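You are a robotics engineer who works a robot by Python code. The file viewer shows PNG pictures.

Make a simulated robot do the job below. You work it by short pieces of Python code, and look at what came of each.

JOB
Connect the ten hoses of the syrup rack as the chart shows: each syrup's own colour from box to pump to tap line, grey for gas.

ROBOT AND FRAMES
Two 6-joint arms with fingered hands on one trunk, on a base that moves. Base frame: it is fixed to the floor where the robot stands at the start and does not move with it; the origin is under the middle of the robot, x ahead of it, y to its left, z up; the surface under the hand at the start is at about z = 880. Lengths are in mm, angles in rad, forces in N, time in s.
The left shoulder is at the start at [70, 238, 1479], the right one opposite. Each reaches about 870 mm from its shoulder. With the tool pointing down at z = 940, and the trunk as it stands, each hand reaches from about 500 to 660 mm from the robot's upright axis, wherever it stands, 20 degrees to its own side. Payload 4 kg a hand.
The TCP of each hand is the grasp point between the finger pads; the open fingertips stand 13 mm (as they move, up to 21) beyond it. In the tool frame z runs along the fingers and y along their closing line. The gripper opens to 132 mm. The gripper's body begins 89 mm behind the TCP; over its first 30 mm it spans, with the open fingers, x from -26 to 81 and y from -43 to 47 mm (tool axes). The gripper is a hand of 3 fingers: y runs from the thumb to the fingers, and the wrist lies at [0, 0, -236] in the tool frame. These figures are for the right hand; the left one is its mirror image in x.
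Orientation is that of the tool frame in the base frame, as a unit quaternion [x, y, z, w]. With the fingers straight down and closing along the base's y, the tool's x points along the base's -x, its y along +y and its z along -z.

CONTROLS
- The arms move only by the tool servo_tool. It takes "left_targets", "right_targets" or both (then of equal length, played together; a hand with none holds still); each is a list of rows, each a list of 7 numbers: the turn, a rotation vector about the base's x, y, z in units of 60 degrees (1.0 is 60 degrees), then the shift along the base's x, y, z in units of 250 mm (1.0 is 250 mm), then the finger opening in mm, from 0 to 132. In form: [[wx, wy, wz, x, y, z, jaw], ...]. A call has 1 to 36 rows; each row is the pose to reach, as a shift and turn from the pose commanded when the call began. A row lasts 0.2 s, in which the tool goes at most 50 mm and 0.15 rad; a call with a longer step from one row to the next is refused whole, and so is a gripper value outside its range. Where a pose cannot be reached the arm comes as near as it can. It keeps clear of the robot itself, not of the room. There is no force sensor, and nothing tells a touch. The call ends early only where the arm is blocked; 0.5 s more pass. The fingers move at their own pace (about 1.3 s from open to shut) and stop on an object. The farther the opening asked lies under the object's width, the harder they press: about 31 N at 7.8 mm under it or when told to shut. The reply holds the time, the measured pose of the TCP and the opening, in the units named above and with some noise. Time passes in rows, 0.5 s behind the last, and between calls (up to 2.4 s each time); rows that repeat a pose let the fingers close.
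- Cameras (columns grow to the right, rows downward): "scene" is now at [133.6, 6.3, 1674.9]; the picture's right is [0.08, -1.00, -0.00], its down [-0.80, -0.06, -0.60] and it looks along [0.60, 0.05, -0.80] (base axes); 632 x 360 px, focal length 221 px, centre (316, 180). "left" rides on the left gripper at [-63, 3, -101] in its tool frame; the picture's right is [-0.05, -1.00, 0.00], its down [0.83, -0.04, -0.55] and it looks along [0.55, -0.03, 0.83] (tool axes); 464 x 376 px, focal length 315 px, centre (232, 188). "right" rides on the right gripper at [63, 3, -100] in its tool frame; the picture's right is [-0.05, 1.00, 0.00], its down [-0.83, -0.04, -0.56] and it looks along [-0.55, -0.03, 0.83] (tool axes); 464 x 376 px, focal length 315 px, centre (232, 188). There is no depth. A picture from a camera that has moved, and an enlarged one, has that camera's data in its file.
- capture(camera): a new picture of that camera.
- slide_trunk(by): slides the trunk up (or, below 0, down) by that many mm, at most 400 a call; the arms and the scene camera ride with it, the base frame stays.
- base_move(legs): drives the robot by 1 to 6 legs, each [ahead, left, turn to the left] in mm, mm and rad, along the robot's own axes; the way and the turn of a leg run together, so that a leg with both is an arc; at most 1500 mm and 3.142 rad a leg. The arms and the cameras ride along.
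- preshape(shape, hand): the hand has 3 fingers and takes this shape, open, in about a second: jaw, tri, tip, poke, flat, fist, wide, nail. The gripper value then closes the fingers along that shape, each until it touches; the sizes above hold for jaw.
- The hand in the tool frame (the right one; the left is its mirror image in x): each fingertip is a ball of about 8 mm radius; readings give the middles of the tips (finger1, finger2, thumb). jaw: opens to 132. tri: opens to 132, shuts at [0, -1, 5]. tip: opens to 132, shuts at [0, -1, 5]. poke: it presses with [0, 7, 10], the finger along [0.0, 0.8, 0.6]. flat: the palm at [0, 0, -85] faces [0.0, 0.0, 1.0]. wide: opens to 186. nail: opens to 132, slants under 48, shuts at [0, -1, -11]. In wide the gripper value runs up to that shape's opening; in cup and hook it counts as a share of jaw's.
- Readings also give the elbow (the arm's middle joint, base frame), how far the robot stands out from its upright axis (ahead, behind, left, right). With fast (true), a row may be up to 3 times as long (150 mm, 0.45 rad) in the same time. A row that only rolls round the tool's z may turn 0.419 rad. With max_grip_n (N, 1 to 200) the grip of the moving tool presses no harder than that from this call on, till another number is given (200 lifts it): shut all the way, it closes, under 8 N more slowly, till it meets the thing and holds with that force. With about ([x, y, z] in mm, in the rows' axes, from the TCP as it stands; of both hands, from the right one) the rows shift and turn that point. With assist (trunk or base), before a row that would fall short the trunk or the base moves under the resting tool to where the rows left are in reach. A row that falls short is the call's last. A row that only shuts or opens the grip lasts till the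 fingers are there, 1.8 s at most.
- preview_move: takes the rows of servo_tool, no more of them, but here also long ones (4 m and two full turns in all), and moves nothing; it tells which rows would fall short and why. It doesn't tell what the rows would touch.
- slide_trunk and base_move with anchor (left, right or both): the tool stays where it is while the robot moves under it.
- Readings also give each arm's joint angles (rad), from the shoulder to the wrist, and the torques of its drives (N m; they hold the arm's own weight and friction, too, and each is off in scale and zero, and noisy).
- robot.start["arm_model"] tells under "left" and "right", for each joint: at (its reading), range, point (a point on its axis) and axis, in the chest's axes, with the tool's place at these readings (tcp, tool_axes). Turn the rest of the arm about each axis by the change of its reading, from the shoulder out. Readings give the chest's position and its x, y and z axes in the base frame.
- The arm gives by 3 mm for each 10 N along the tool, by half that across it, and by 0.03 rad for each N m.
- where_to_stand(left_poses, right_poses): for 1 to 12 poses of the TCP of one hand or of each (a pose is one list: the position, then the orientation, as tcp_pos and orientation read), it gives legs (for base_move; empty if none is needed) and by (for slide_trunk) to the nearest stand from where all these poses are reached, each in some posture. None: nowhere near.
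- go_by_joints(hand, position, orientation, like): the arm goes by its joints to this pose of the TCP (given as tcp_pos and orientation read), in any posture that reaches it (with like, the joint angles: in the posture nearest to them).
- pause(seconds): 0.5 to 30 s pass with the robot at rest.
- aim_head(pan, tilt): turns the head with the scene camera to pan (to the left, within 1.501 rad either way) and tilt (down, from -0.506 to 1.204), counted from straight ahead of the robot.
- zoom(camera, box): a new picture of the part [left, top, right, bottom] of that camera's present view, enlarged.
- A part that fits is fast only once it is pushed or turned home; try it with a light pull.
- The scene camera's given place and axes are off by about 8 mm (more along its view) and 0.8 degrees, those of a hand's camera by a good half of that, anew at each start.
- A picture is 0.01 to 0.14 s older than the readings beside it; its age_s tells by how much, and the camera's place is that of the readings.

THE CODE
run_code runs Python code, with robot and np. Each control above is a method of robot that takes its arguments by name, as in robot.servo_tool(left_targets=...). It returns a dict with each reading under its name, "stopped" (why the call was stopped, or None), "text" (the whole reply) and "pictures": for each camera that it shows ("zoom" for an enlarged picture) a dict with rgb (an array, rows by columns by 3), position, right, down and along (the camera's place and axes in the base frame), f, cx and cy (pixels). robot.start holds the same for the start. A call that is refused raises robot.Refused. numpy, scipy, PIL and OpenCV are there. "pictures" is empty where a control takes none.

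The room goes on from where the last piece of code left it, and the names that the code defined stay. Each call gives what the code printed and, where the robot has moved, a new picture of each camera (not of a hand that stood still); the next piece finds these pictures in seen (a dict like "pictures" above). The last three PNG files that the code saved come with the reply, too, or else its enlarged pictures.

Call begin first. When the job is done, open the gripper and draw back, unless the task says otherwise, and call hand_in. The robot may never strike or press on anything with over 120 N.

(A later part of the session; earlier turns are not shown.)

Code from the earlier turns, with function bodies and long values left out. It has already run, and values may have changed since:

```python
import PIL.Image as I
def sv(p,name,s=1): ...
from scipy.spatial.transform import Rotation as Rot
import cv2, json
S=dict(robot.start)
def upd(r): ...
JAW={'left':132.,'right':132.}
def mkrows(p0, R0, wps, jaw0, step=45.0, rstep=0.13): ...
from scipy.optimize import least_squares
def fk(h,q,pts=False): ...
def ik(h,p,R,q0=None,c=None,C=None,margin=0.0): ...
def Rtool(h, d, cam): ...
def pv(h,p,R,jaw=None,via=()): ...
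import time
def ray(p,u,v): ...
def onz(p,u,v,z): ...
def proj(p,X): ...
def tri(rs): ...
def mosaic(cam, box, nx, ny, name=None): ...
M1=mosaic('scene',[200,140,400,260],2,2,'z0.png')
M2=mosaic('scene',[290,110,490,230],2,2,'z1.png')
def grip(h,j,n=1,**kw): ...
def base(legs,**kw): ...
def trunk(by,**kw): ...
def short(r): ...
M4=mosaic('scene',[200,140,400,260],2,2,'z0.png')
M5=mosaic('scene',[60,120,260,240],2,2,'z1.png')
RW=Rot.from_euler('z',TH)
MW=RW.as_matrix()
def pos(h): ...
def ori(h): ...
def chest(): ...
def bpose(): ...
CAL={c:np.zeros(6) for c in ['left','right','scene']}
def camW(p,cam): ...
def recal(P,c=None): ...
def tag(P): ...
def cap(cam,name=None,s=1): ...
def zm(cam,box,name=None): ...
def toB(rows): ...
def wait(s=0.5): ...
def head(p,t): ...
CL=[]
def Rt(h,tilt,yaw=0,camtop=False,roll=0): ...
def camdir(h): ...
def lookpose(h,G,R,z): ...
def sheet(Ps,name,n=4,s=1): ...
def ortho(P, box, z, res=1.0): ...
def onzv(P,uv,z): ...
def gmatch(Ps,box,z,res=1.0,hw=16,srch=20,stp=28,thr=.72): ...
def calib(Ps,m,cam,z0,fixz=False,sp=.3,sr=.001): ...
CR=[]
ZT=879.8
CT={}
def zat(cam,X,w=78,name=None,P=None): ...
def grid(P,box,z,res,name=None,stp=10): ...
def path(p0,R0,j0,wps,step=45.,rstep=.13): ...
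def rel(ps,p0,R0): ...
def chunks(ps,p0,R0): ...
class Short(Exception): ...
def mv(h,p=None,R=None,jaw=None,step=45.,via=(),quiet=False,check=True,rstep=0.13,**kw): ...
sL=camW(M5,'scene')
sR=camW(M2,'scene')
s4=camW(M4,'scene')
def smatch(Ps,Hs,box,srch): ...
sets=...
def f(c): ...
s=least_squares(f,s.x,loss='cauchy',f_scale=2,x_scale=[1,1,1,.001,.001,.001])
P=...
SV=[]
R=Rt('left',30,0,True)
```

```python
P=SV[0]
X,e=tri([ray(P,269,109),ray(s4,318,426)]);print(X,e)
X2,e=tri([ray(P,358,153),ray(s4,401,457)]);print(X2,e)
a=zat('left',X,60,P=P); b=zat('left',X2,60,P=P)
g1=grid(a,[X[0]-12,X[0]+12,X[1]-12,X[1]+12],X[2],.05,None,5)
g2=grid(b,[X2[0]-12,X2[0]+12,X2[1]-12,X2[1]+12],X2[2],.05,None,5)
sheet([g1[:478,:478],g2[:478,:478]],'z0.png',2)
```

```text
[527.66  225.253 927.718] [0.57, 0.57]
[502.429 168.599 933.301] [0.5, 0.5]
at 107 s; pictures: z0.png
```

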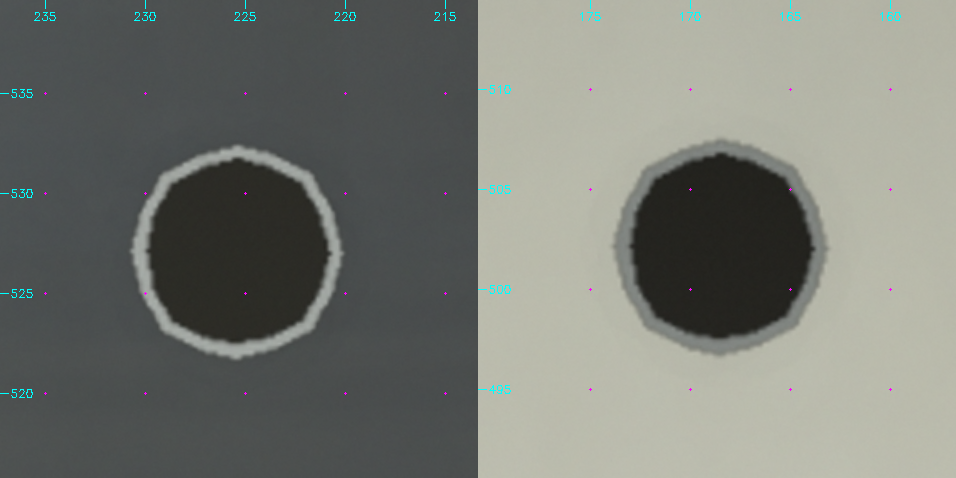

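```python
def plane_img(P,X,n,half=12,res=.1):
    n=np.array(n,float); a=np.array([0,-1.,0]); a-=n*(a@n); a/=np.linalg.norm(a); b=np.cross(a,n)
    g=np.arange(-half,half+1e-6,res); A,B=np.meshgrid(g,g)
    W=np.array(X)+A[...,None]*a+B[...,None]*b
    uv=proj(P,W.reshape(-1,3)).reshape(A.shape+(2,)).astype(np.float32)
    im=cv2.remap(P['rgb'],uv[...,0]-.5,uv[...,1]-.5,cv2.INTER_LINEAR,borderMode=cv2.BORDER_REPLICATE)
    return im,a,b,g
def findhole(P,X,n=(0,0,1),half=12,show=None):
    res=.1
    im,a,b,g=plane_img(P,X,n,half,res)
    G=im.astype(np.float32).max(2); G=cv2.GaussianBlur(G,(0,0),1.5)
    k=np.arange(-60,61)*res; rr=np.hypot(*np.meshgrid(k,k))
    K=((rr>4.55)&(rr<5.2)).astype(np.float32); K/=K.sum(); K2=((rr<4.35)&(rr>2.5)).astype(np.float32); K-=K2/K2.sum()
    sc=cv2.filter2D(np.log(G+10),-1,K)
    sc[:50]=sc[-50:]=-9; sc[:,:50]=sc[:,-50:]=-9
    _,mx,_,(x,y)=cv2.minMaxLoc(sc)
    pts=[]
    for th in np.linspace(0,2*np.pi,72,endpoint=False):
        r=np.arange(34,54,.5); s=cv2.remap(G,(x+r*np.cos(th)).astype(np.float32)[None],(y+r*np.sin(th)).astype(np.float32)[None],cv2.INTER_LINEAR)[0]
        d=np.gradient(np.log(s+10)); i=d.argmax()
        if d[i]>.008: pts.append([x+r[i]*np.cos(th),y+r[i]*np.sin(th)])
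    pts=np.array(pts)
    if len(pts)<15: return None
    s=least_squares(lambda c:np.linalg.norm(pts-c[:2],axis=1)-c[2],[x,y,45],loss='cauchy',f_scale=1.5)
    c=s.x; inl=(np.abs(np.linalg.norm(pts-c[:2],axis=1)-c[2])<2.5).sum()
    Y=np.array(X)+(c[0]*res-half)*a+(c[1]*res-half)*b
    if show is not None:
        im=im.copy(); cv2.circle(im,(int(c[0]*16),int(c[1]*16)),int(c[2]*16),(0,255,0),1,cv2.LINE_AA,4); show.append(im)
    return dict(X=Y,r=c[2]*res,inl=int(inl),score=mx,o=P['position'].copy())
SK={'gIN':[567.6,225.3,928],'gC':[527.6,225.3,928],'gL':[487.6,225.3,928],'gM':[447.6,225.3,928]}
for k,n in enumerate('CLM'):
    for j,w in enumerate(['in','gas','out']): SK[n+w]=[502.4,168.6-114*k-36*j,933]
for k,n in enumerate('CLM'): SK['t'+n]=[527.6-40*k,-184,928]
SK={k:np.array(v,float) for k,v in SK.items()}
OBS={k:[] for k in SK}
def nrm(k): return np.array([-1.,0,0]) if k[0]=='b' else np.array([0,0,1.])
def survey(cam,keys,half=12):
    P=cap(cam); sh=[]
    for k in keys:
        u,v=proj(P,SK[k]); 
        if cam!='scene' and (not(15<u<449 and 15<v<361) or ((u<75 or u>385) and v>115)): continue
        Z=zat(cam,SK[k],78 if cam!='scene' else 105,P=P)
        f=findhole(Z,SK[k],nrm(k),half,sh)
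        if f is None: print(k,None); continue
        print(k,f['X'],round(f['r'],2),f['inl'])
        if f['inl']>45: OBS[k].append((cam,f['o'],f['X']))
    return sh
KL=['gIN','gC','gL','gM','Cin','Cgas','Cout','Lin']
sh=survey('left',KL)
for p,R in [([560,210,1000],Rt('left',0,0,True)),([520,170,1000],Rtool('left',[.3,-.5,-1],[1,0,0])),([500,260,1000],Rtool('left',[.1,-.15,-1],[.6,-1,0])),([440,220,985],Rtool('left',[.1,-.15,-1],[-1,-.2,0]))]:
    try: mv('left',p,R); wait(); sh+=survey('left',KL)
    except Short as e: print(e)
sheet(sh,'z0.png',8,.6)
```

```text
gIN [567.621 225.777 928.   ] 4.5 72
gC [527.023 225.445 928.   ] 4.48 72
gL [486.434 225.13  928.   ] 4.48 72
gM [445.84 224.79 928.  ] 4.46 72
Cin [502.131 168.342 933.   ] 4.49 72
left [ 561.868  209.659 1000.8  ] q [ 0.459 -0.038  0.     1.312 -0.03  -1.765  1.602] gap 131.8
gIN [566.278 226.358 928.   ] 4.49 72
gC [525.69  225.972 928.   ] 4.45 72
gL [485.158 225.502 928.   ] 4.42 72
gM [444.492 225.101 928.   ] 4.5 72
Cin [500.894 168.822 933.   ] 4.43 72
Cgas [501.314 132.294 933.   ] 4.44 72
left [ 519.18   168.816 1001.7  ] q [ 0.115  0.131  0.     1.677  0.565 -1.496  1.695] gap 131.8
gIN [567.248 226.63  928.   ] 4.49 72
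gM [445.549 225.472 928.   ] 4.44 72
Cin [501.848 169.193 933.   ] 4.49 72
Cgas [502.168 132.652 933.   ] 4.48 72
Cout [502.522  96.089 933.   ] 4.5 72
Lin [502.935  52.458 933.   ] 4.49 72
left [499.636 259.66  996.5  ] q [ 0.187  0.204  0.     1.653  0.354 -1.731  0.609] gap 131.8
gIN [567.909 226.507 928.   ] 4.53 72
gC [526.958 226.206 928.   ] 4.47 72
gL [485.97  225.751 928.   ] 4.5 72
gM [444.993 225.447 928.   ] 4.52 72
left [440.408 221.774 988.4  ] q [ 0.003  0.093  0.     1.857  0.237 -1.756 -1.297] gap 131.8
gIN [567.147 225.427 928.   ] 4.39 72
gC [526.818 225.053 928.   ] 4.46 72
gL [486.419 224.725 928.   ] 4.5 72
gM [446.163 224.371 928.   ] 4.47 72
Cin [502.228 168.392 933.   ] 4.44 72
Cgas [502.606 132.057 933.   ] 4.48 72
at 119 s; pictures: scene, left, z0.png
```

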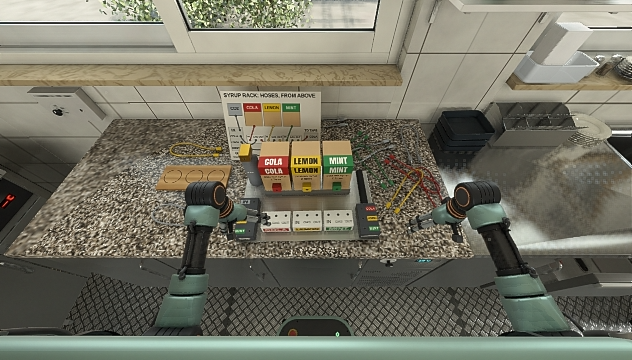

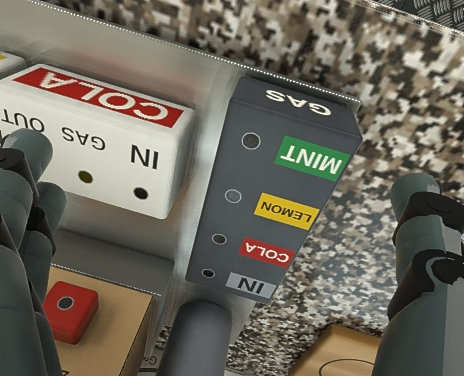

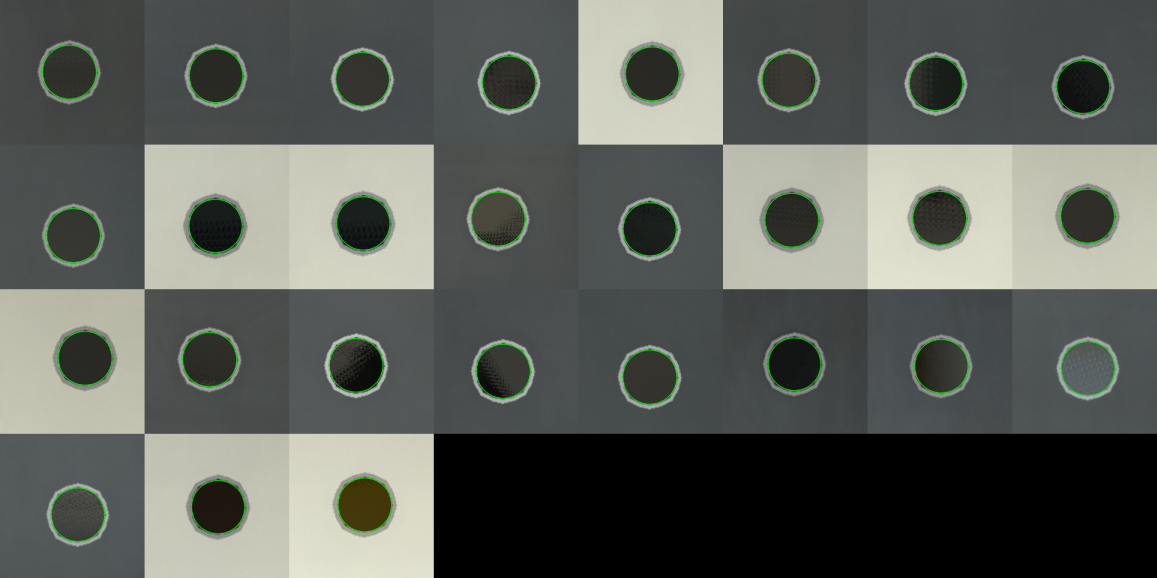

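```python
def solve(keys):
    for k in keys:
        o=[x for x in OBS[k] if x[0]!='scene']
        if len(o)>1:
            X,e=tri([(x[1],(x[2]-x[1])/np.linalg.norm(x[2]-x[1])) for x in o]); print(k,X,e)
solve(KL)
P=cap('left')
X,e=tri([ray(P,65,303),ray(s4,463,302)]);print('bC',X,e)
SK['bC']=X
for k,uv in dict(bL=(643,299),bM=(823,295)).items():
    o,d=ray(s4,*uv); SK[k]=o+d*(X[0]-o[0])/d[0]; print(k,SK[k])
def onx(P,u,v,x):
    o,d=ray(P,u,v); return o+d*(x-o[0])/d[0]
X2,e=tri([ray(recal(camW(M1,'scene')),181,178),ray(s4,269,115)]);print('co2',X2,e)
mv('left',[470,260,1010],Rt('left',50,0,False),via=[([440,240,1000],Rt('left',20,0,False),None)]); wait()
PB=cap('left','z0.png',2)
```

```text
gIN [567.131 226.133 928.717] [0.31, 0.57, 0.49, 0.69, 0.91]
gC [526.613 225.663 928.745] [0.28, 0.46, 0.62, 0.75]
gL [486.115 225.271 928.776] [0.33, 0.28, 0.45, 0.62]
gM [445.786 225.026 928.95 ] [0.27, 0.19, 0.54, 0.5, 0.7]
Cin [501.824 168.927 933.718] [0.36, 0.32, 0.51, 0.38]
Cgas [502.058 132.649 933.598] [0.23, 0.38, 0.23]
bC [593.795 132.658 968.167] [0.07, 0.07]
bL [593.795  17.896 968.507]
bM [593.795 -96.801 969.941]
co2 [ 633.756  225.86  1106.209] [0.02, 0.02]
left [ 469.255  258.028 1009.8  ] q [-0.426  0.138  0.     2.042  0.044 -0.74  -1.459] gap 131.8
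at 122 s; pictures: scene, left, z0.png
```

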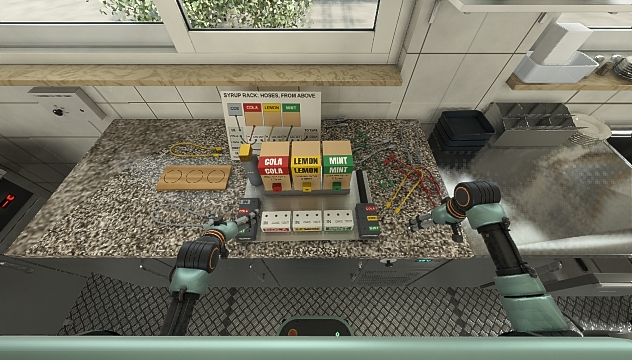

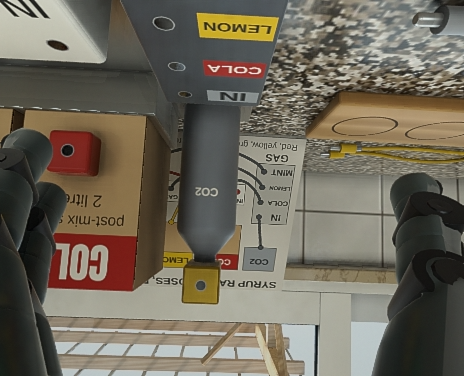

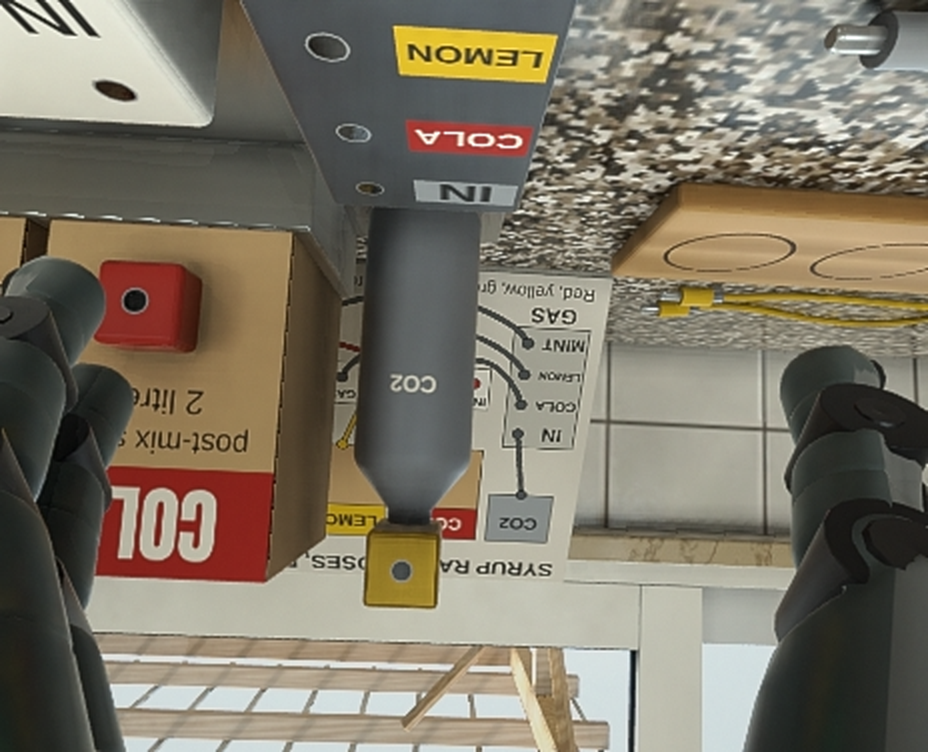

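```python
for n,a,b in [('co2',(400.5,570),(269,115)),('bC',(134,300),(463,302)),('boxTopFL',(266,582),(351,164)),('boxBotFL',(294,232),(396,303)),('regTopFL',(437,606),(235,95)),('chartBL',(612,280),(190,122)),('boxTopBL',(326,550),(373,12))]:
    X,e=tri([ray(PB,a[0]/2,a[1]/2),ray(s4,*b)]);print(n,X,e)
    if n=='co2': SK['bG']=X
    if n=='bC': SK['bC']=X
for n,uv,z in [('boxTopFR',(924,155),1090),('boxTopBR',(905,5),1090),('gFL',(205,578),928.8),('gFR',(330,578),928.8),('gBL',(249,349),928.8),('gBR',(358,348),928.8),('tFL',(962,564),928.8),('tFR',(1084,562),928.8),('tBL',(942,382),928.8),('tBR',(1052,380),928.8),('pFL',(367,527),933.6),('pBL',(375,431),933.6),('pFR',(921,518),933.6),('trayFL',(218,612),884),('trayFR',(1077,595),884),('trayBR',(998,186),884),('edge',(600,700),880)]:
    print(n,onz(s4,*uv,z))
Z=zm('left',[225,125,325,206]); I.fromarray(Z['rgb'][::-1,::-1]).save('z0.png')
```

```text
co2 [ 657.512  237.47  1078.791] [0.07, 0.07]
bC [592.842 131.911 968.77 ] [0.8, 0.8]
boxTopFL [ 619.493  183.804 1078.607] [0.57, 0.57]
boxBotFL [618.381 185.095 929.141] [0.89, 0.89]
regTopFL [ 659.793  254.716 1094.793] [1.2, 1.2]
chartBL [818.967 378.76  885.341] [1.01, 1.01]
boxTopBL [ 737.858  186.018 1083.812] [1.55, 1.55]
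boxTopFR [ 610.236 -147.192 1090.   ]
boxTopBR [ 729.919 -148.739 1090.   ]
gFL [428.554 276.282 928.8  ]
gFR [427.35  202.367 928.8  ]
gBL [585.016 278.709 928.8  ]
gBR [584.49  206.931 928.8  ]
tFL [ 429.862 -170.699  928.8  ]
tFR [ 429.915 -242.843  928.8  ]
tBL [ 552.297 -173.512  928.8  ]
tBR [ 552.511 -244.437  928.8  ]
pFL [456.94  183.395 933.6  ]
pBL [520.984 186.715 933.6  ]
pFR [ 457.152 -148.852  933.6  ]
trayFL [424.084 281.296 884.   ]
trayFR [ 426.298 -248.166  884.   ]
trayBR [ 744.597 -245.198  884.   ]
edge [368.256  44.768 880.   ]
at 122 s; pictures: z0.png
```

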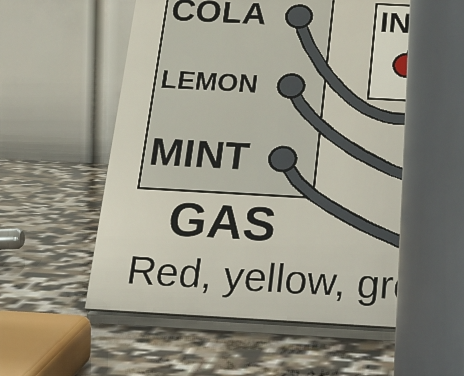

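```python
RB,LB,RP,LP=8.05,26.2,4.03,16.1
def unit(v): v=np.array(v,float); return v/np.linalg.norm(v)
def contour(P,F,t):
    # returns 3D silhouette points, 3D outward-offset points, and kind (0 body side,1 body rim,2 pin side,3 pin tip)
    o=P['position']; w=o-F; h=w@t; e1=w-h*t; D=np.linalg.norm(e1); e1/=D; e2=np.cross(t,e1)
    X=[];T=[];K=[]
    for r,ss,k in ((RB,np.linspace(-LB+2,-1,13),0),(RP,np.linspace(1.5,LP-2.5,7),2)):
        c=min(r/D,.99)
        for sg in(1,-1):
            n=c*e1+sg*np.sqrt(1-c*c)*e2
            for s in ss: X.append(F+s*t+r*n);T.append(n);K.append(k)
    for s,r,sg,k in ((0,RB,1,1),(-LB+.3,RB-.3,-1,1),(LP-.15,RP-.9,1,3)):
        facing=(h-s)*sg>0
        for a in np.radians(np.linspace(-75,75,9)):
            n=(-1 if facing else 1)*np.cos(a)*e1+np.sin(a)*e2
            X.append(F+s*t+r*n); T.append(np.cross(t,n)); K.append(k+10*(sg<0))
    X=np.array(X);T=np.array(T);K=np.array(K)
    uv=proj(P,X); N=proj(P,X+.1*T)-uv
    ax=proj(P,X+.1*t)-uv
    side=(K==0)|(K==2)
    n=np.where(side[:,None],np.c_[-ax[:,1],ax[:,0]],np.c_[-N[:,1],N[:,0]]); n/=np.linalg.norm(n,axis=1)[:,None]+1e-12
    ref=np.where(side[:,None],N,ax*np.where(K>=10,-1,1)[:,None]); n*=np.sign((n*ref).sum(1))[:,None]
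    # hide pin points behind the body / rim points behind pin or ferrule
    vis=np.ones(len(X),bool)
    for i in range(len(X)):
        d=unit(o-X[i]); Q=X[i]+np.outer(np.arange(1,40,1.),d)-F; s=Q@t; rr=np.linalg.norm(Q-np.outer(s,t),axis=1)
        if K[i] in(2,3) and ((s<0.3)&(s>-LB)&(rr<RB+.3)).any(): vis[i]=False
        if K[i]==1 and ((s>0.5)&(s<LP)&(rr<RP+.4)).any(): vis[i]=False
        if K[i]==11 and ((s<-LB-.5)&(rr<5)).any(): vis[i]=False
    return X,uv,n,K%10,vis
def feat(rgb,col,ref=None):
    x=cv2.GaussianBlur(rgb.astype(np.float32),(0,0),1)+6; r,g,b=x[...,0],x[...,1],x[...,2]
    if col=='red': E=(r-np.maximum(g,b))/r; return np.clip((E-.25)/.3,0,1)
    if col=='yellow': E=(np.minimum(r,g*1.15)-b)/np.maximum(r,g); return np.clip((E-.35)/.3,0,1)
    if col=='green': E=(g-r)/g; return np.clip((E-.25)/.25,0,1)
    c=np.stack([np.log(r/g),np.log(b/g),np.log(g)],-1)
    m=np.median(c[ref],0)
    d=np.sqrt(((c[...,0]-m[0])/.07)**2+((c[...,1]-m[1])/.07)**2+((c[...,2]-m[2])/.7)**2)
    return np.clip(1.4-d,0,1)
def hull(P,F,t,r=5,s0=-22,s1=-4):
    a=unit(np.cross(t,[.3,.5,.8]));b=np.cross(t,a)
    X=[F+s*t+r*(np.cos(k)*a+np.sin(k)*b) for s in(s0,s1) for k in np.linspace(0,6.28,16)]
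    m=np.zeros(P['rgb'].shape[:2],np.uint8); cv2.fillConvexPoly(m,cv2.convexHull(proj(P,X).astype(np.int32)),1); return m>0
def fitplug(Ps,F,t,col,zfix=None,sF=4.,st=.25,ranges=(4,3,2,1.2,.7,.5),verbose=True):
    F0=np.array(F,float);t0=unit(t);F=F0.copy();t=t0.copy()
    for it,rg in enumerate(ranges):
        obs=[]
        for P in Ps:
            X,uv,n,K,vis=contour(P,F,t)
            pxmm=P['f']/((F-P['position'])@P['along'])
            ref=hull(P,F,t)
            if not ref.any(): continue
            E=feat(P['rgb'],col,ref)
            L=np.log(cv2.GaussianBlur(P['rgb'].astype(np.float32),(0,0),1)+15)
            w=max(rg*pxmm,3); pad=max(3,int(.9*pxmm)); s=np.arange(-int(w)-pad,int(w)+pad+1,1.)
            mx=(uv[:,0,None]+s*n[:,0,None]-.5).astype(np.float32); my=(uv[:,1,None]+s*n[:,1,None]-.5).astype(np.float32)
            e=cv2.remap(E,mx,my,cv2.INTER_LINEAR,borderMode=cv2.BORDER_REPLICATE); l=cv2.remap(L,mx,my,cv2.INTER_LINEAR,borderMode=cv2.BORDER_REPLICATE)
            g=np.linalg.norm(np.gradient(l,axis=1),axis=2)
            H,W=E.shape; idx=[];tg=[]
            for i in range(len(uv)):
                if not vis[i] or not(2<uv[i,0]<W-2 and 2<uv[i,1]<H-2): continue
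                js=np.arange(pad,len(s)-pad)
                if K[i]<2:
                    cs=np.r_[0,np.cumsum(e[i])]; sc=(cs[js]-cs[js-pad])/pad-(cs[js+pad+1]-cs[js+1])/pad
                    sc=sc*np.exp(-.3*(s[js]/w)**2); j=js[sc.argmax()]
                    if sc.max()<.35: continue
                    k=max(1,int(.3*pxmm)); a=max(j-k,1); j=a+g[i,a:min(j+k+1,len(s)-1)].argmax()
                else:
                    if rg>1.3: continue
                    sc=g[i,js]*np.exp(-1.*(s[js]/w)**2); j=js[sc.argmax()]
                    if sc.max()<.04: continue
                den=g[i,j-1]-2*g[i,j]+g[i,j+1]; dj=np.clip(.5*(g[i,j-1]-g[i,j+1])/den,-.5,.5) if den<0 else 0
                idx.append(i); tg.append(uv[i]+(s[j]+dj)*n[i])
            if idx: obs.append((P,X[idx],n[idx],np.array(tg),np.where(K[idx]<2,1,.6),max(.1*pxmm,.7)))
        a=unit(np.cross(t,[.3,.5,.8]));b=np.cross(t,a)
        def res(x):
            Rr=Rot.from_rotvec(x[3]*a+x[4]*b); out=[]
            for P,X,n,tg,wt,sg in obs:
                d=((proj(P,Rr.apply(X-F)+F+x[:3])-tg)*n).sum(1)*wt/sg
                c=1.5+3*rg; out.append(d/(1+(d/c)**2)**.4)
            F1=F+x[:3];t1=Rr.apply(t)
            out+=[(F1-F0)/sF,(t1-t0)/st]
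            if zfix is not None: out+=[[(F1[2]-zfix)/.3,t1[2]/.02]]
            return np.concatenate(out)
        s_=least_squares(res,np.zeros(5),x_scale=[1,1,1,.03,.03],max_nfev=20)
        x=s_.x; F=F+x[:3]; t=Rot.from_rotvec(x[3]*a+x[4]*b).apply(t)
    if verbose: print('plug F',F,'t',t,'n',[len(o[1]) for o in obs],'med',round(float(np.median(np.abs(s_.fun))),2))
    return F,t
def overlay(P,F,t,extra=()):
    im=P['rgb'].copy(); X,uv,n,K,vis=contour(P,F,t)
    for p,v in zip(uv,vis):
        if v: cv2.circle(im,(int((p[0]-.5)*16),int((p[1]-.5)*16)),20,(255,0,255),-1,cv2.LINE_AA,4)
    for Y in extra:
        p=proj(P,Y); cv2.drawMarker(im,(int(p[0]),int(p[1])),(0,255,255),cv2.MARKER_CROSS,9,1)
    return im
F=np.array([484.3,390.8,887.8]);t=unit([-.128,-.992,0])
mv('left',[450,400,1010],Rt('left',15,0,False)); wait()
Z1=zat('left',F-5*t,100)
mv('left',[490,400,960],Rt('left',10,0,False,roll=-90)); wait()
Z2=zat('left',F-5*t,130)
mv('left',[490,410,940],Rt('left',20,0,True)); wait()
Z3=zat('left',F-5*t,130)
ims=[]
for Z in (Z1,Z2,Z3):
    a,b=fitplug([Z],F+[1,1,1],unit(t+[.1,0,.1]),'grey'); ims.append(overlay(Z,a,b))
a,b=fitplug([Z1,Z2,Z3],F,t,'grey')
sheet(ims+[overlay(Z,a,b) for Z in (Z1,Z2,Z3)],'z0.png',3)
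```

```text
left [ 451.758  399.524 1007.5  ] q [-0.138  0.709  0.     1.859  0.649 -1.391 -1.367] gap 131.8
left [488.912 400.434 961.5  ] q [ 0.084  0.503  0.     1.548  0.506 -1.463  0.005] gap 131.8
left [492.034 410.66  940.   ] q [-0.045  0.539  0.     1.571  0.531 -1.182  1.602] gap 131.8
plug F [486.532 390.833 885.502] t [-0.121 -0.992 -0.027] n [54] med 0.85
plug F [485.726 391.508 890.802] t [-0.134 -0.953  0.271] n [54] med 0.65
plug F [485.02  392.022 888.129] t [-0.134 -0.991  0.011] n [63] med 0.26
plug F [485.287 391.789 889.057] t [-0.121 -0.991  0.057] n [37, 50, 60] med 0.99
at 131 s; pictures: scene, left, z0.png
```

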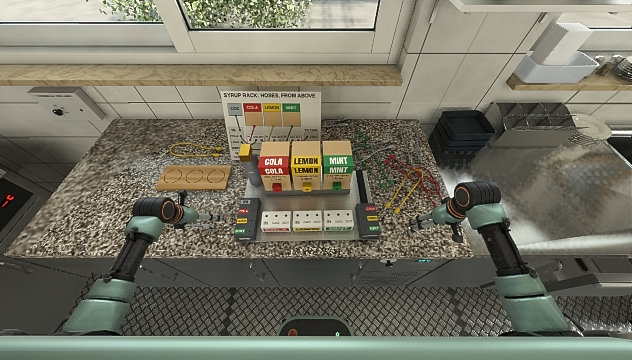

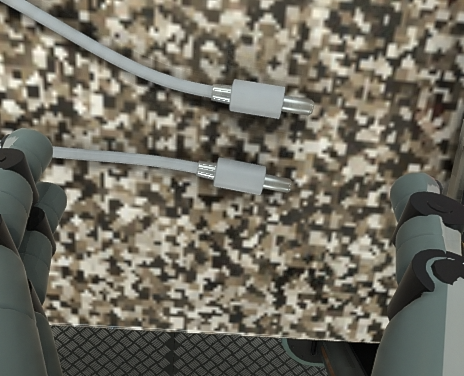

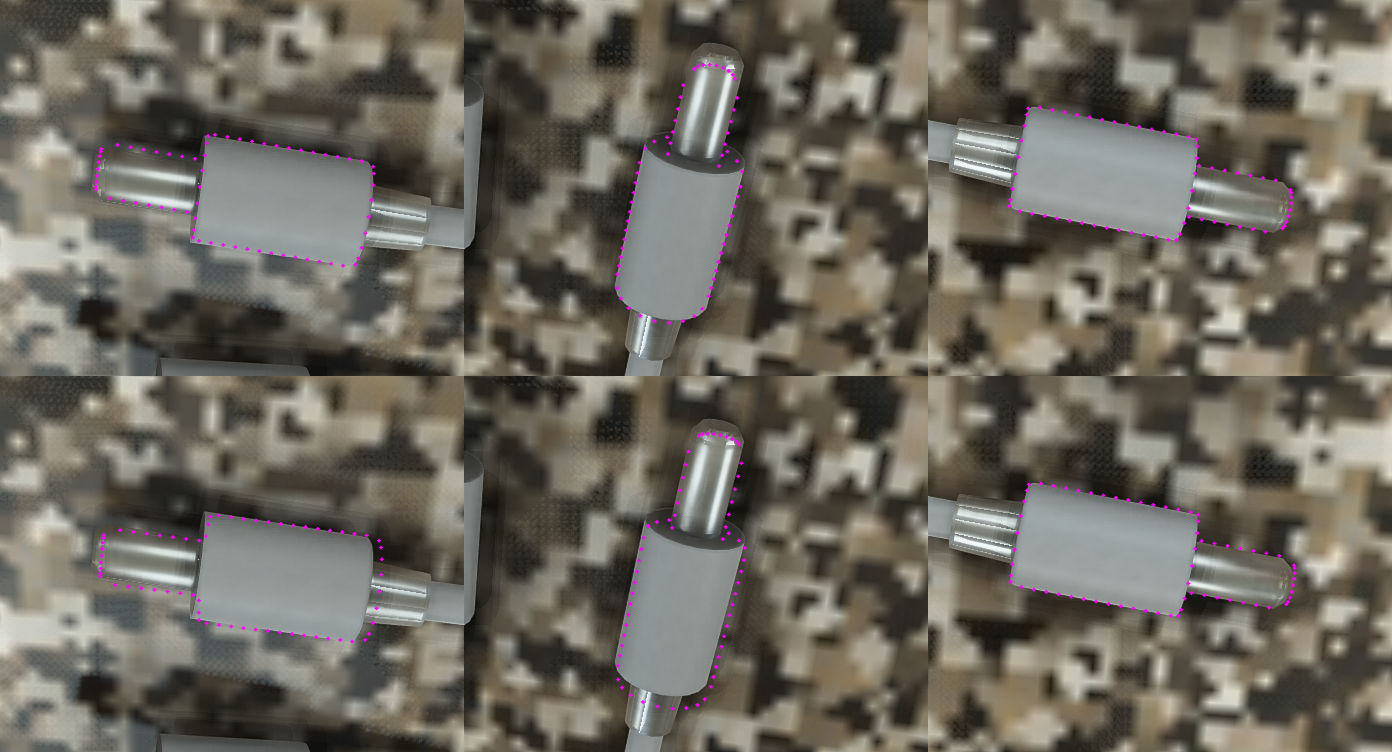

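```python
def sync(h,P=None):
    P=cap(h) if P is None else P
    A=np.c_[P['right'],P['down'],P['along']]; R=Rot.from_matrix(A@CT[h][1].T); p=P['position']-R.apply(CT[h][0])
    S[h+'_tcp_pos']=list(MW@p); S[h+'_orientation']=list((RW*R).as_quat()); P['tp']=p;P['tR']=R
    return P
def gpose(h,F,t,back=20.5,tilt=0,z=893.0,camside=-1):
    t=unit([t[0],t[1],0]); a=np.radians(tilt)
    R=Rtool(h,np.cos(a)*np.array([0,0,-1.])+np.sin(a)*t,camside*t)
    c=np.array(F)-back*t; p=c-R.apply([0,0,5]); p[2]=z+12*abs(np.sin(a))
    return p,R
F=np.array([485.0,392.0,887.9]);t=unit([-.134,-.991,0])
p,R=gpose('left',F,t)
print(ik('left',p,R,q0=[0,.5,0,1.5,.5,-1.5,2.8]))
mv('left',p+[0,0,45],R,jaw=30); grip('left',30); wait()
P=sync('left'); print(pos('left'),S['left_fingertips'])
Z=zat('left',F-10*t,160,P=P)
F,t=fitplug([Z],F,t,'grey',zfix=887.9)
I.fromarray(overlay(Z,F,t)).save('z0.png')
```

```text
(array([ 0.273,  0.387,  0.   ,  1.124,  0.376, -1.428,  2.86 ]), np.float64(8.450993013791037e-14))
left [486.79  411.432 937.6  ] q [ 0.23   0.442  0.     1.314  0.431 -1.573  2.916] gap 31.4
[485.483 412.913 937.986] [[-11.6, 22.0, 4.2], [12.2, 22.9, 5.4], [0.1, -23.8, 4.6]]
plug F [484.802 392.324 888.033] t [-0.133 -0.991  0.013] n [54] med 0.16
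at 135 s; pictures: scene, left, z0.png
```

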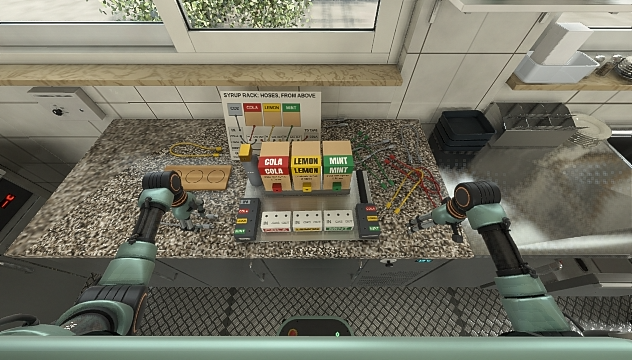

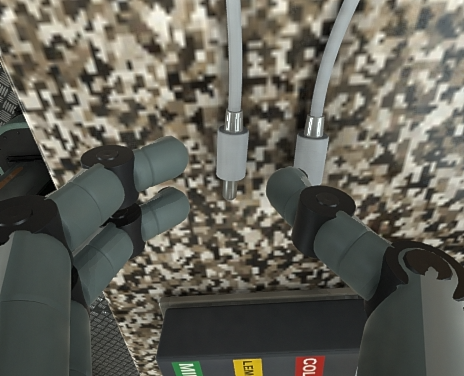

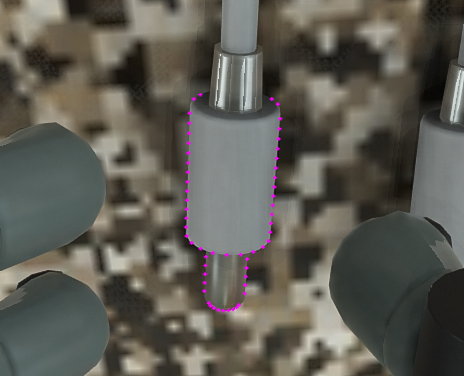

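```python
p,R=gpose('left',F,t)
mv('left',p,R,step=12,via=[(p+[0,0,15],R,None)]); wait()
P=sync('left'); print(pos('left'),p)
Z0=zm('left',[132,110,332,272])
grip('left',0,max_grip_n=15); wait()
print(S['left_finger_gap'],S['left_fingertips'])
Z1=zm('left',[132,110,332,272])
sheet([Z0,Z1],'z0.png',2)
```

```text
left [489.914 411.317 894.6  ] q [ 0.262  0.394  0.     1.145  0.386 -1.433  2.871] gap 31.8
[487.35  410.653 893.616] [487.526 412.642 893.   ]
11.6 [[-12.3, 11.1, 4.7], [12.4, 15.2, 4.9], [-0.2, -13.2, 3.4]]
at 139 s; pictures: scene, left, z0.png
```

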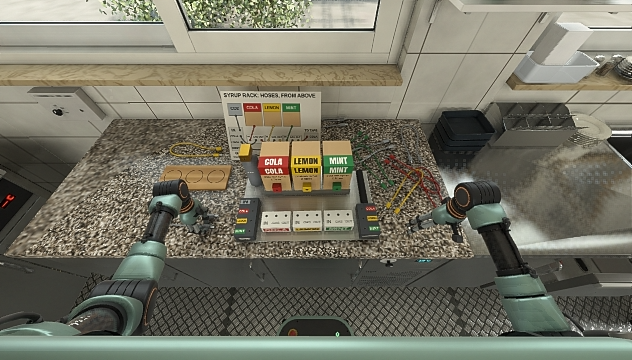

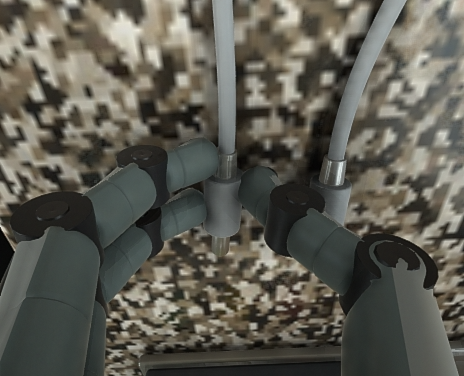

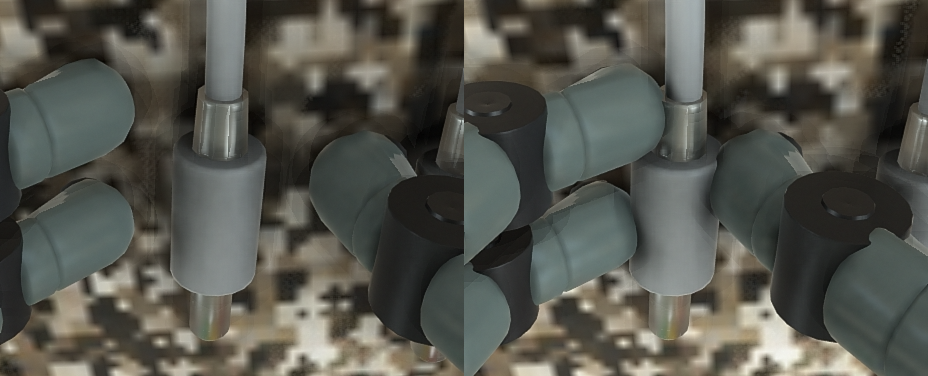

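```python
def totool(P,F,t): return P['tR'].inv().apply(F-P['tp']),P['tR'].inv().apply(t)
def toworld(h,Ft,tt): return pos(h)+ori(h).apply(Ft),ori(h).apply(tt)
INH={}
def inhand(h,col,w=170,**kw):
    P=sync(h); F,t=toworld(h,*INH[h]); Z=zat(h,F-6*t,w,P=P)
    F,t=fitplug([Z],F,t,col,verbose=False,**kw); INH[h]=totool(P,F,t); print(h,'in hand',INH[h][0],INH[h][1],'world',F,t)
    return overlay(Z,F,t)
INH['left']=totool(P,F,t); print(INH['left'])
grip('left',0,max_grip_n=25)
mv('left',pos('left')+[0,0,80],step=10); wait()
print(S['left_fingertips'])
im=inhand('left','grey')
Zs=zat('scene',pos('left')+[0,60,20],160)
I.fromarray(im).save('z0.png'); sv(Zs,'z1.png')
```

```text
(array([18.493,  0.213,  5.62 ]), array([ 1.   ,  0.007, -0.011]))
left [487.612 411.497 973.2  ] q [ 0.223  0.48   0.     1.424  0.471 -1.66   2.964] gap 10.8
[[-12.3, 11.1, 4.7], [12.4, 15.2, 4.9], [-0.2, -12.8, 3.6]]
left in hand [23.5    1.123  8.187] [ 0.993 -0.043 -0.108] world [483.357 387.146 964.35 ] [-0.085 -0.99   0.111]
at 143 s; pictures: scene, left, z0.png, z1.png
```

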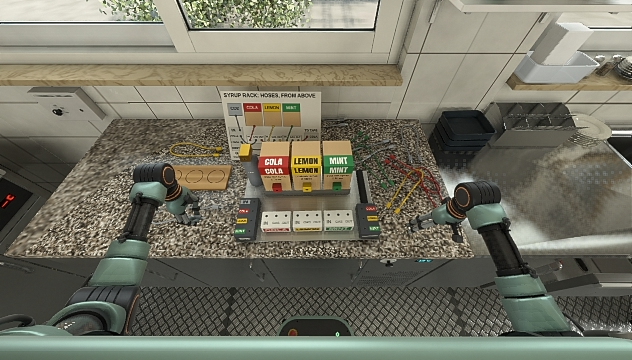

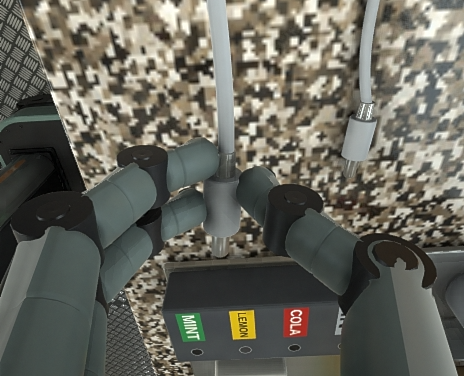

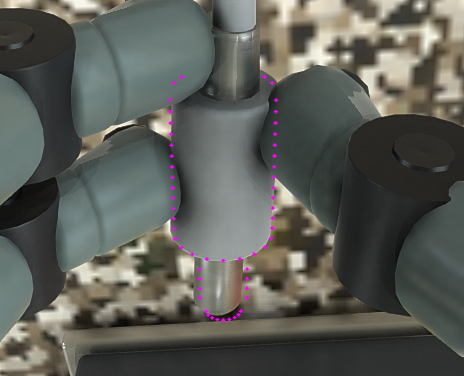

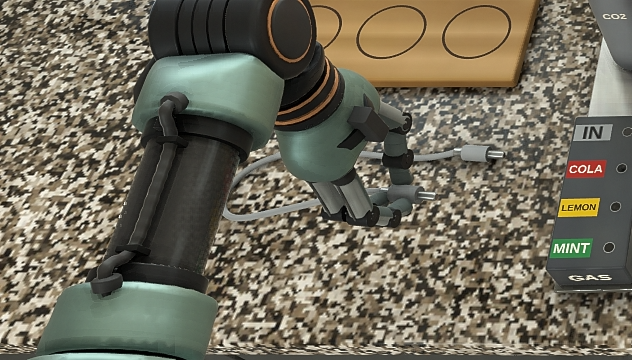

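```python
def contour(P,F,t):
    o=P['position']; w=o-F; h=w@t; e1=w-h*t; D=np.linalg.norm(e1); e1/=D; e2=np.cross(t,e1)
    X=[];T=[];Wt=[]
    for r0,r1,ss,wt in ((RB,RB,np.linspace(-LB+1.5,-.7,13),1),(RP,RP,np.linspace(1,LP-2.3,9),1),(4.05,4.5,np.linspace(-LB-9.3,-LB-.7,5),.6)):
        for sg in(1,-1):
            for s,r in zip(ss,np.linspace(r0,r1,len(ss))):
                c=min(r/D,.99); n=c*e1+sg*np.sqrt(1-c*c)*e2
                X.append(F+s*t+r*n);T.append(t);Wt.append(wt)
    for s,r,sg,wt,both in ((0,RB,1,1,1),(-LB+.3,RB-.3,-1,.8,1),(LP-.1,RP-.85,1,.7,0),(-LB-10.1,4.0,-1,.5,2)):
        facing=(h-s)*sg>0
        sides=[1] if (not facing or both==2) else ([1,-1] if both else [-1])
        for sd in sides:
            for a in np.radians(np.linspace(-70,70,9 if r>5 else 5)):
                n=sd*np.cos(a)*e1+np.sin(a)*e2
                X.append(F+s*t+r*n); T.append(np.cross(t,n)); Wt.append(wt)
    X=np.array(X);T=np.array(T);Wt=np.array(Wt)
    uv=proj(P,X); N=proj(P,X+.1*T)-uv; n=np.c_[-N[:,1],N[:,0]]; n/=np.linalg.norm(n,axis=1)[:,None]+1e-12
    d=o-X; d/=np.linalg.norm(d,axis=1)[:,None]
    Q=X[:,None]+np.arange(.8,50,.8)[None,:,None]*d[:,None]; q=Q-F; s=q@t; rr=np.linalg.norm(q-s[...,None]*t,axis=2)
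    hid=((s<-.1)&(s>-LB+.6)&(rr<RB-.25))|((s>0)&(s<LP-1.5)&(rr<RP-.2))|((s<-LB)&(s>-LB-10)&(rr<3.8))|((s<-LB-10)&(s>-LB-30)&(rr<3))
    vis=~hid.any(1)
    for c,r in P.get('occ',[]): vis&=np.linalg.norm(Q-c,axis=2).min(1)>r
    H,W=P['rgb'].shape[:2]; vis&=(uv[:,0]>2)&(uv[:,0]<W-2)&(uv[:,1]>2)&(uv[:,1]<H-2)
    return X,uv,n,Wt,vis
def grads(P,sig):
    L=np.log(P['rgb'].astype(np.float32)+15); m=L.mean(2,keepdims=True); L=m+(L-m)*3
    L=cv2.GaussianBlur(L,(0,0),sig)
    return cv2.Sobel(L,cv2.CV_32F,1,0)/8*sig*2.5,cv2.Sobel(L,cv2.CV_32F,0,1)/8*sig*2.5
def edge(G,uv,n):
    mx=(uv[...,0]-.5).astype(np.float32);my=(uv[...,1]-.5).astype(np.float32)
    gx=cv2.remap(G[0],mx,my,cv2.INTER_LINEAR);gy=cv2.remap(G[1],mx,my,cv2.INTER_LINEAR)
    a=np.sqrt(((gx*n[...,0,None]+gy*n[...,1,None])**2).mean(-1)); b=np.sqrt(((gx*n[...,1,None]-gy*n[...,0,None])**2).mean(-1))
    return np.maximum(a-1.0*b,0)
rng=np.random.default_rng(0)
def fitplug(Ps,F,t,col=None,zfix=None,sF=2.,st=.1,verbose=True,N=1500,its=12,pw=1.):
    F0=np.array(F,float);t0=unit(t);F=F0.copy();t=t0.copy()
    a=unit(np.cross(t0,[.3,.5,.8]));b=np.cross(t0,a); sF=np.ones(3)*sF
    if zfix is not None: sF[2]=.4; F0[2]=zfix
    C0=F0-10*t0
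    def pose(x):
        tt=t0+x[...,3,None]*a+x[...,4,None]*b; tt=tt/np.linalg.norm(tt,axis=-1,keepdims=True); return C0+x[...,:3]+10*tt,tt
    sd=np.r_[sF,st,st]; mu=np.zeros(5); cov=np.diag(sd**2); best=mu
    px=[P['f']/((F-P['position'])@P['along']) for P in Ps]
    Gs={}
    for it in range(its):
        lv=0 if it<3 else 1 if it<6 else 2
        for k,P in enumerate(Ps):
            if (k,lv) not in Gs: Gs[k,lv]=grads(P,max(.9,px[k]*[.6,.35,.18][lv]))
        x=rng.multivariate_normal(mu,cov,N*(4 if it==0 else 1)); x[0]=best; Fs,ts=pose(x); Fm,tm=pose(mu)
        sc=-.5*pw*((x/sd)**2).sum(1)*.6
        if zfix is not None: sc-=.3*(ts[:,2]/.03)**2
        for k,P in enumerate(Ps):
            X,uv,n,Wt,vis=contour(P,Fm,tm); X,n,Wt=X[vis],n[vis],Wt[vis]
            if not len(X): continue
            Rm=Rot.from_rotvec(np.cross(tm,ts)).as_matrix()
            Y=np.einsum('nij,kj->nki',Rm,X-Fm)+Fs[:,None]
            e=edge(Gs[k,lv],proj(P,Y.reshape(-1,3)).reshape(len(x),-1,2),n[None])
            sc+=(Wt*e/(e+.15)).sum(1)
        o=np.argsort(-sc)[:60]; best=x[o[0]]; mu=x[o].mean(0); cov=np.cov(x[o].T)*1.5+np.diag((sd*.02)**2)
    F,t=pose(mu); fitplug.score=sc.max(); fitplug.sd=np.sqrt(np.diag(cov))
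    if verbose: print('plug F',F,'t',t,'score',round(float(sc.max()),1))
    return F,t
def occ(h,P):
    tips=np.array(S[h+'_fingertips']); o=[]
    for i,c in enumerate(tips):
        d=np.array([0,.75,-.66]) if i<2 else np.array([0,-.45,-.9])
        for s in (0,6,12,18): o.append((pos(h)+ori(h).apply(c+s*d),8.5))
    P['occ']=P.get('occ',[])+o; return P
def inhand(h,w=170,**kw):
    P=sync(h); F,t=toworld(h,*INH[h]); Z=occ(h,zat(h,F-10*t,w,P=P))
    F,t=fitplug([Z],F,t,verbose=False,**kw); INH[h]=totool(P,F,t); print(h,'in hand',INH[h][0],INH[h][1],'world',F,t,'score',round(fitplug.score,1))
    return overlay(Z,F,t)
ims=[]
t0=time.time()
for k in range(3):
    INH['left']=(np.array([18.5,0,5.5])+rng.normal(size=3)*.7,unit([1,0,0]))
    ims.append(inhand('left',w=200))
print(time.time()-t0)
for Z in (Z2,Z3):
    a,b=fitplug([Z],np.array([485.0,392.0,887.9])+1,unit([-.05,-1,.05])); ims.append(overlay(Z,a,b))
sheet(ims,'z0.png',3)
```

```text
left in hand [20.933  1.613  6.157] [ 0.999 -0.003 -0.053] world [483.201 389.761 966.373] [-0.125 -0.991  0.056] score 21.1
left in hand [20.744  1.603  5.951] [ 0.999 -0.003 -0.05 ] world [483.236 389.947 966.578] [-0.125 -0.991  0.053] score 21.0
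left in hand [20.567  1.624  5.762] [ 0.999 -0.003 -0.049] world [483.238 390.126 966.767] [-0.125 -0.991  0.052] score 20.5
9.199187994003296
plug F [485.649 390.225 887.111] t [-0.13  -0.991  0.023] score 51.3
plug F [484.81  391.881 887.185] t [-0.134 -0.991  0.02 ] score 48.0
at 143 s; pictures: z0.png
```

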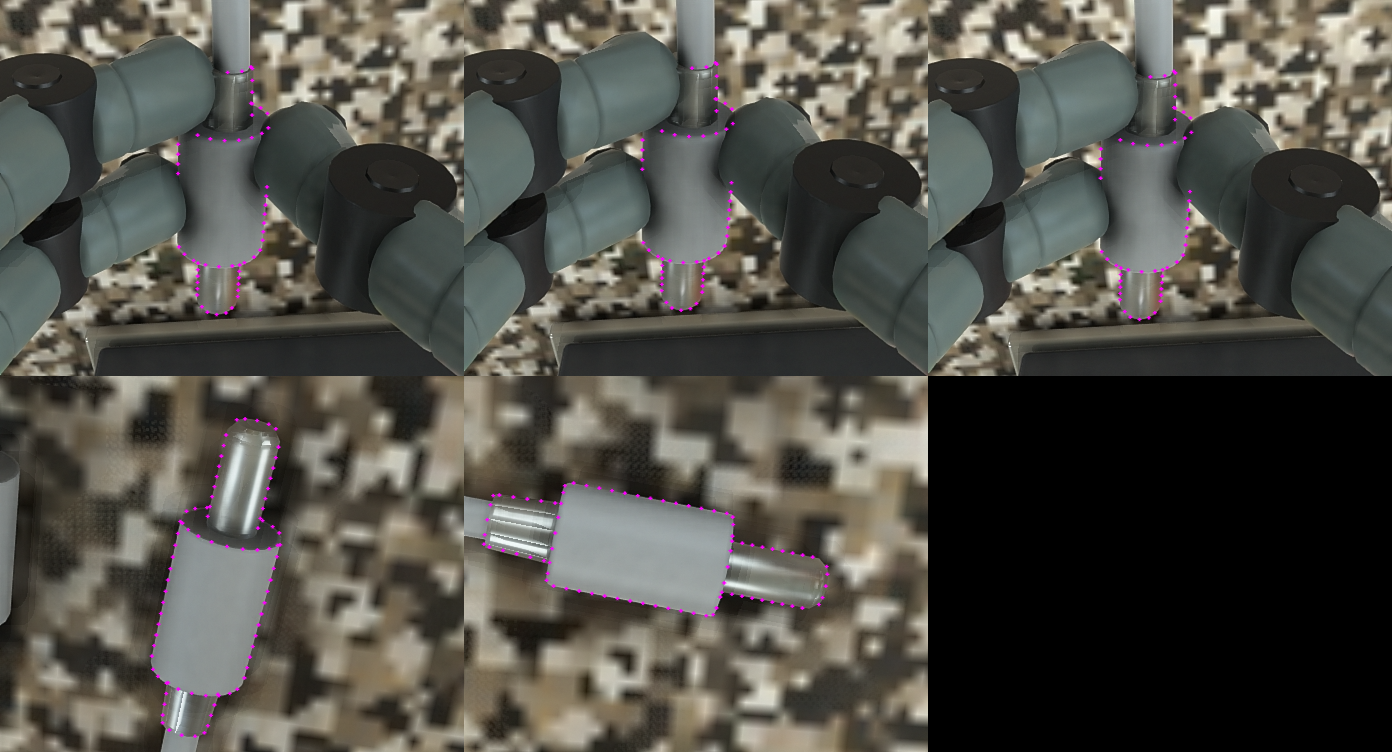

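```python
RB,LB,RP,LP=8.0,26.0,4.0,16.0
OB={'counter':[368,1120,-575,1090,0,880],'sink':[330,1120,-2000,-575,0,870],'tray':[425,745,-247,281,880,885],'gas':[428,585,203,278,880,929],'pumps':[456,522,-149,187,880,934],
'tap':[430,553,-245,-171,880,929],'pipe':[553,745,-228,-192,880,912],'boxes':[618,740,-150,186,880,1082],'spouts':[592,620,-115,150,950,987],'co2':[657,720,209,266,880,1097],
'chart':[815,960,-40,382,880,1180],'board':[652,785,370,672,880,893],'wall':[1105,1300,-2000,2000,0,2500]}
def spheres(h,p,R,jaw=20,elbow=None):
    g=jaw/2; k=min(1,jaw/132)
    L=[(sx*12,g+8,5,8) for sx in(1,-1)]+[(sx*12,g*.8+25,-12,10.5) for sx in(1,-1)]+[(sx*12,52+k*20,-40,13) for sx in(1,-1)]+[(sx*14,40,-75,14) for sx in(1,-1)]
    L+=[(0,-g-8,4,8),(0,-g*.85-19,-17,10.5),(0,-48-k*25,-42,13),(0,-38,-75,14),(0,20,-110,28),(0,-18,-110,28),(0,0,-150,46),(0,0,-190,46),(0,0,-236,56),(66,0,-108,22),(50,0,-135,18),(-45,0,-150,22)]
    L=np.array(L,float)
    if h=='left': L[:,0]*=-1
    C=p+R.apply(L[:,:3]); r=L[:,3]
    if elbow is not None:
        w=p+R.apply([0,0,-236]); C=np.vstack([C,[w+(elbow-w)*f for f in(.25,.5,.75,1)]]); r=np.r_[r,45,45,55,62]
    return C,r
def clear(h,p,R,jaw=20,elbow=None,skip=0):
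    C,r=spheres(h,np.array(p,float),R,jaw,elbow); best=(1e9,None,None)
    for n,b in OB.items():
        b=np.array(b,float); d=np.linalg.norm(np.maximum(np.maximum(b[0::2]-C,C-b[1::2]),0),axis=1)-r
        d[:skip]=1e9
        if d.min()<best[0]: best=(round(float(d.min()),1),n,int(d.argmin()))
    return best
def other(h): return 'left' if h=='right' else 'right'
def hdist(h,p,R,elbow=None):
    o=other(h); C,r=spheres(h,np.array(p,float),R,JAW[h],elbow); D,s=spheres(o,pos(o),ori(o),JAW[o],MW.T@np.array(S[o+'_elbow']))
    return round(float((np.linalg.norm(C[:,None]-D[None],axis=2)-r[:,None]-s[None]).min()),1)
def fkw(h,q):
    c,C=chest(); p,Rm,P=fk(h,q,True); return C@p+c,Rot.from_matrix(C@Rm),C@P[3]+c
def gq(h,p,R,hint=None,jaw=None,dry=False,need=25,step=40,rstep=.12,lin=False,**kw):
    q0=np.array(S[h+'_joint angles']); hq=q0.copy()
    if hint is not None:
        if np.isscalar(hint): hq[6]=hint
        else: hq=np.array(hint,float)
    p=np.array(p,float); q1,e=ik(h,p,R,q0=hq)
    if e>1: raise Short('no ik %s %.1f'%(q1,e))
    pa,Ra,_=fkw(h,q0); dp=pos(h)-pa; dR=ori(h)*Ra.inv()
    fs=np.linspace(0,1,201); W=[]
    for f in fs:
        a,b,el=fkw(h,q0+(q1-q0)*f); a=a+dp*(1-f)
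        if lin: a=pos(h)*(1-f)+p*f
        W.append((a,Rot.from_rotvec(dR.as_rotvec()*(1-f))*b,el))
    cost=np.r_[0,np.cumsum([max(np.linalg.norm(W[i+1][0]-W[i][0])/step,(W[i+1][1]*W[i][1].inv()).magnitude()/rstep) for i in range(200)])]
    n=int(np.ceil(cost[-1]*1.1))+1; idx=np.unique(np.clip(np.searchsorted(cost,np.linspace(0,cost[-1],n+1)[1:]-1e-9),0,200))
    W=[W[i] for i in idx]; W[-1]=(p,R,W[-1][2])
    j=JAW[h] if jaw is None else jaw
    cl=min([clear(h,a,b,max(j,JAW[h]),el) for a,b,el in W],key=lambda x:x[0]); hd=min(hdist(h,a,b,el) for a,b,el in W)
    A=np.array([w[0] for w in W])
    if dry or cl[0]<need or hd<15: print(h,'q1',q1,'rows',len(W),'clear',cl,'hands',hd,'min',A.min(0),'max',A.max(0))
    if dry: return q1
    if cl[0]<need or hd<15: raise Short('clearance')
    return mv(h,via=[(a,b,j) for a,b,_ in W[:-1]],p=p,R=R,jaw=j,step=49,rstep=.149,**kw)
def toW(p,R=None):
    b=bpose(); Rz=Rot.from_euler('z',b[2]); q=Rz.apply(p)+[b[0],b[1],0]
    return q if R is None else (q,Rz*R)
def toR(p):
    b=bpose(); return Rot.from_euler('z',-b[2]).apply(np.array(p)-[b[0],b[1],0])
def sg(h): return 1 if h=='left' else -1
def park(h,jaw=40,**kw):
    p,R=toW([440,sg(h)*330,1200],Rt(h,65,0,False)); return gq(h,p,R,hint=[-.1,.3,0,2.1,0,-.9,-1.57],jaw=jaw,**kw)
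park('right',dry=True); park('right')
R=Rtool('left',[.7,-.7,0],[0,0,-1])
for z in (1200,1350,1480): gq('left',[490,430,z],R,dry=True)
```

```text
Traceback (most recent call last):
  File "code31", line 60, in <module>
    park('right',dry=True); park('right')
    ~~~~^^^^^^^^^^^^^^^^^^
  File "code31", line 59, in park
    p,R=toW([440,sg(h)*330,1200],Rt(h,65,0,False)); return gq(h,p,R,hint=[-.1,.3,0,2.1,0,-.9,-1.57],jaw=jaw,**kw)
                                                           ~~^^^^^^^^^^^^^^^^^^^^^^^^^^^^^^^^^^^^^^^^^^^^^^^^^^^^
  File "code31", line 35, in gq
    if e>1: raise Short('no ik %s %.1f'%(q1,e))
            ^^^^^^^^^^^^^^^^^^^^^^^^^^^^^^^^^^^
Short: no ik [-0.874  1.571  0.     2.513 -0.529 -1.029  0.302] 5.8
at 143 s; pictures: none, as the robot has not moved
```

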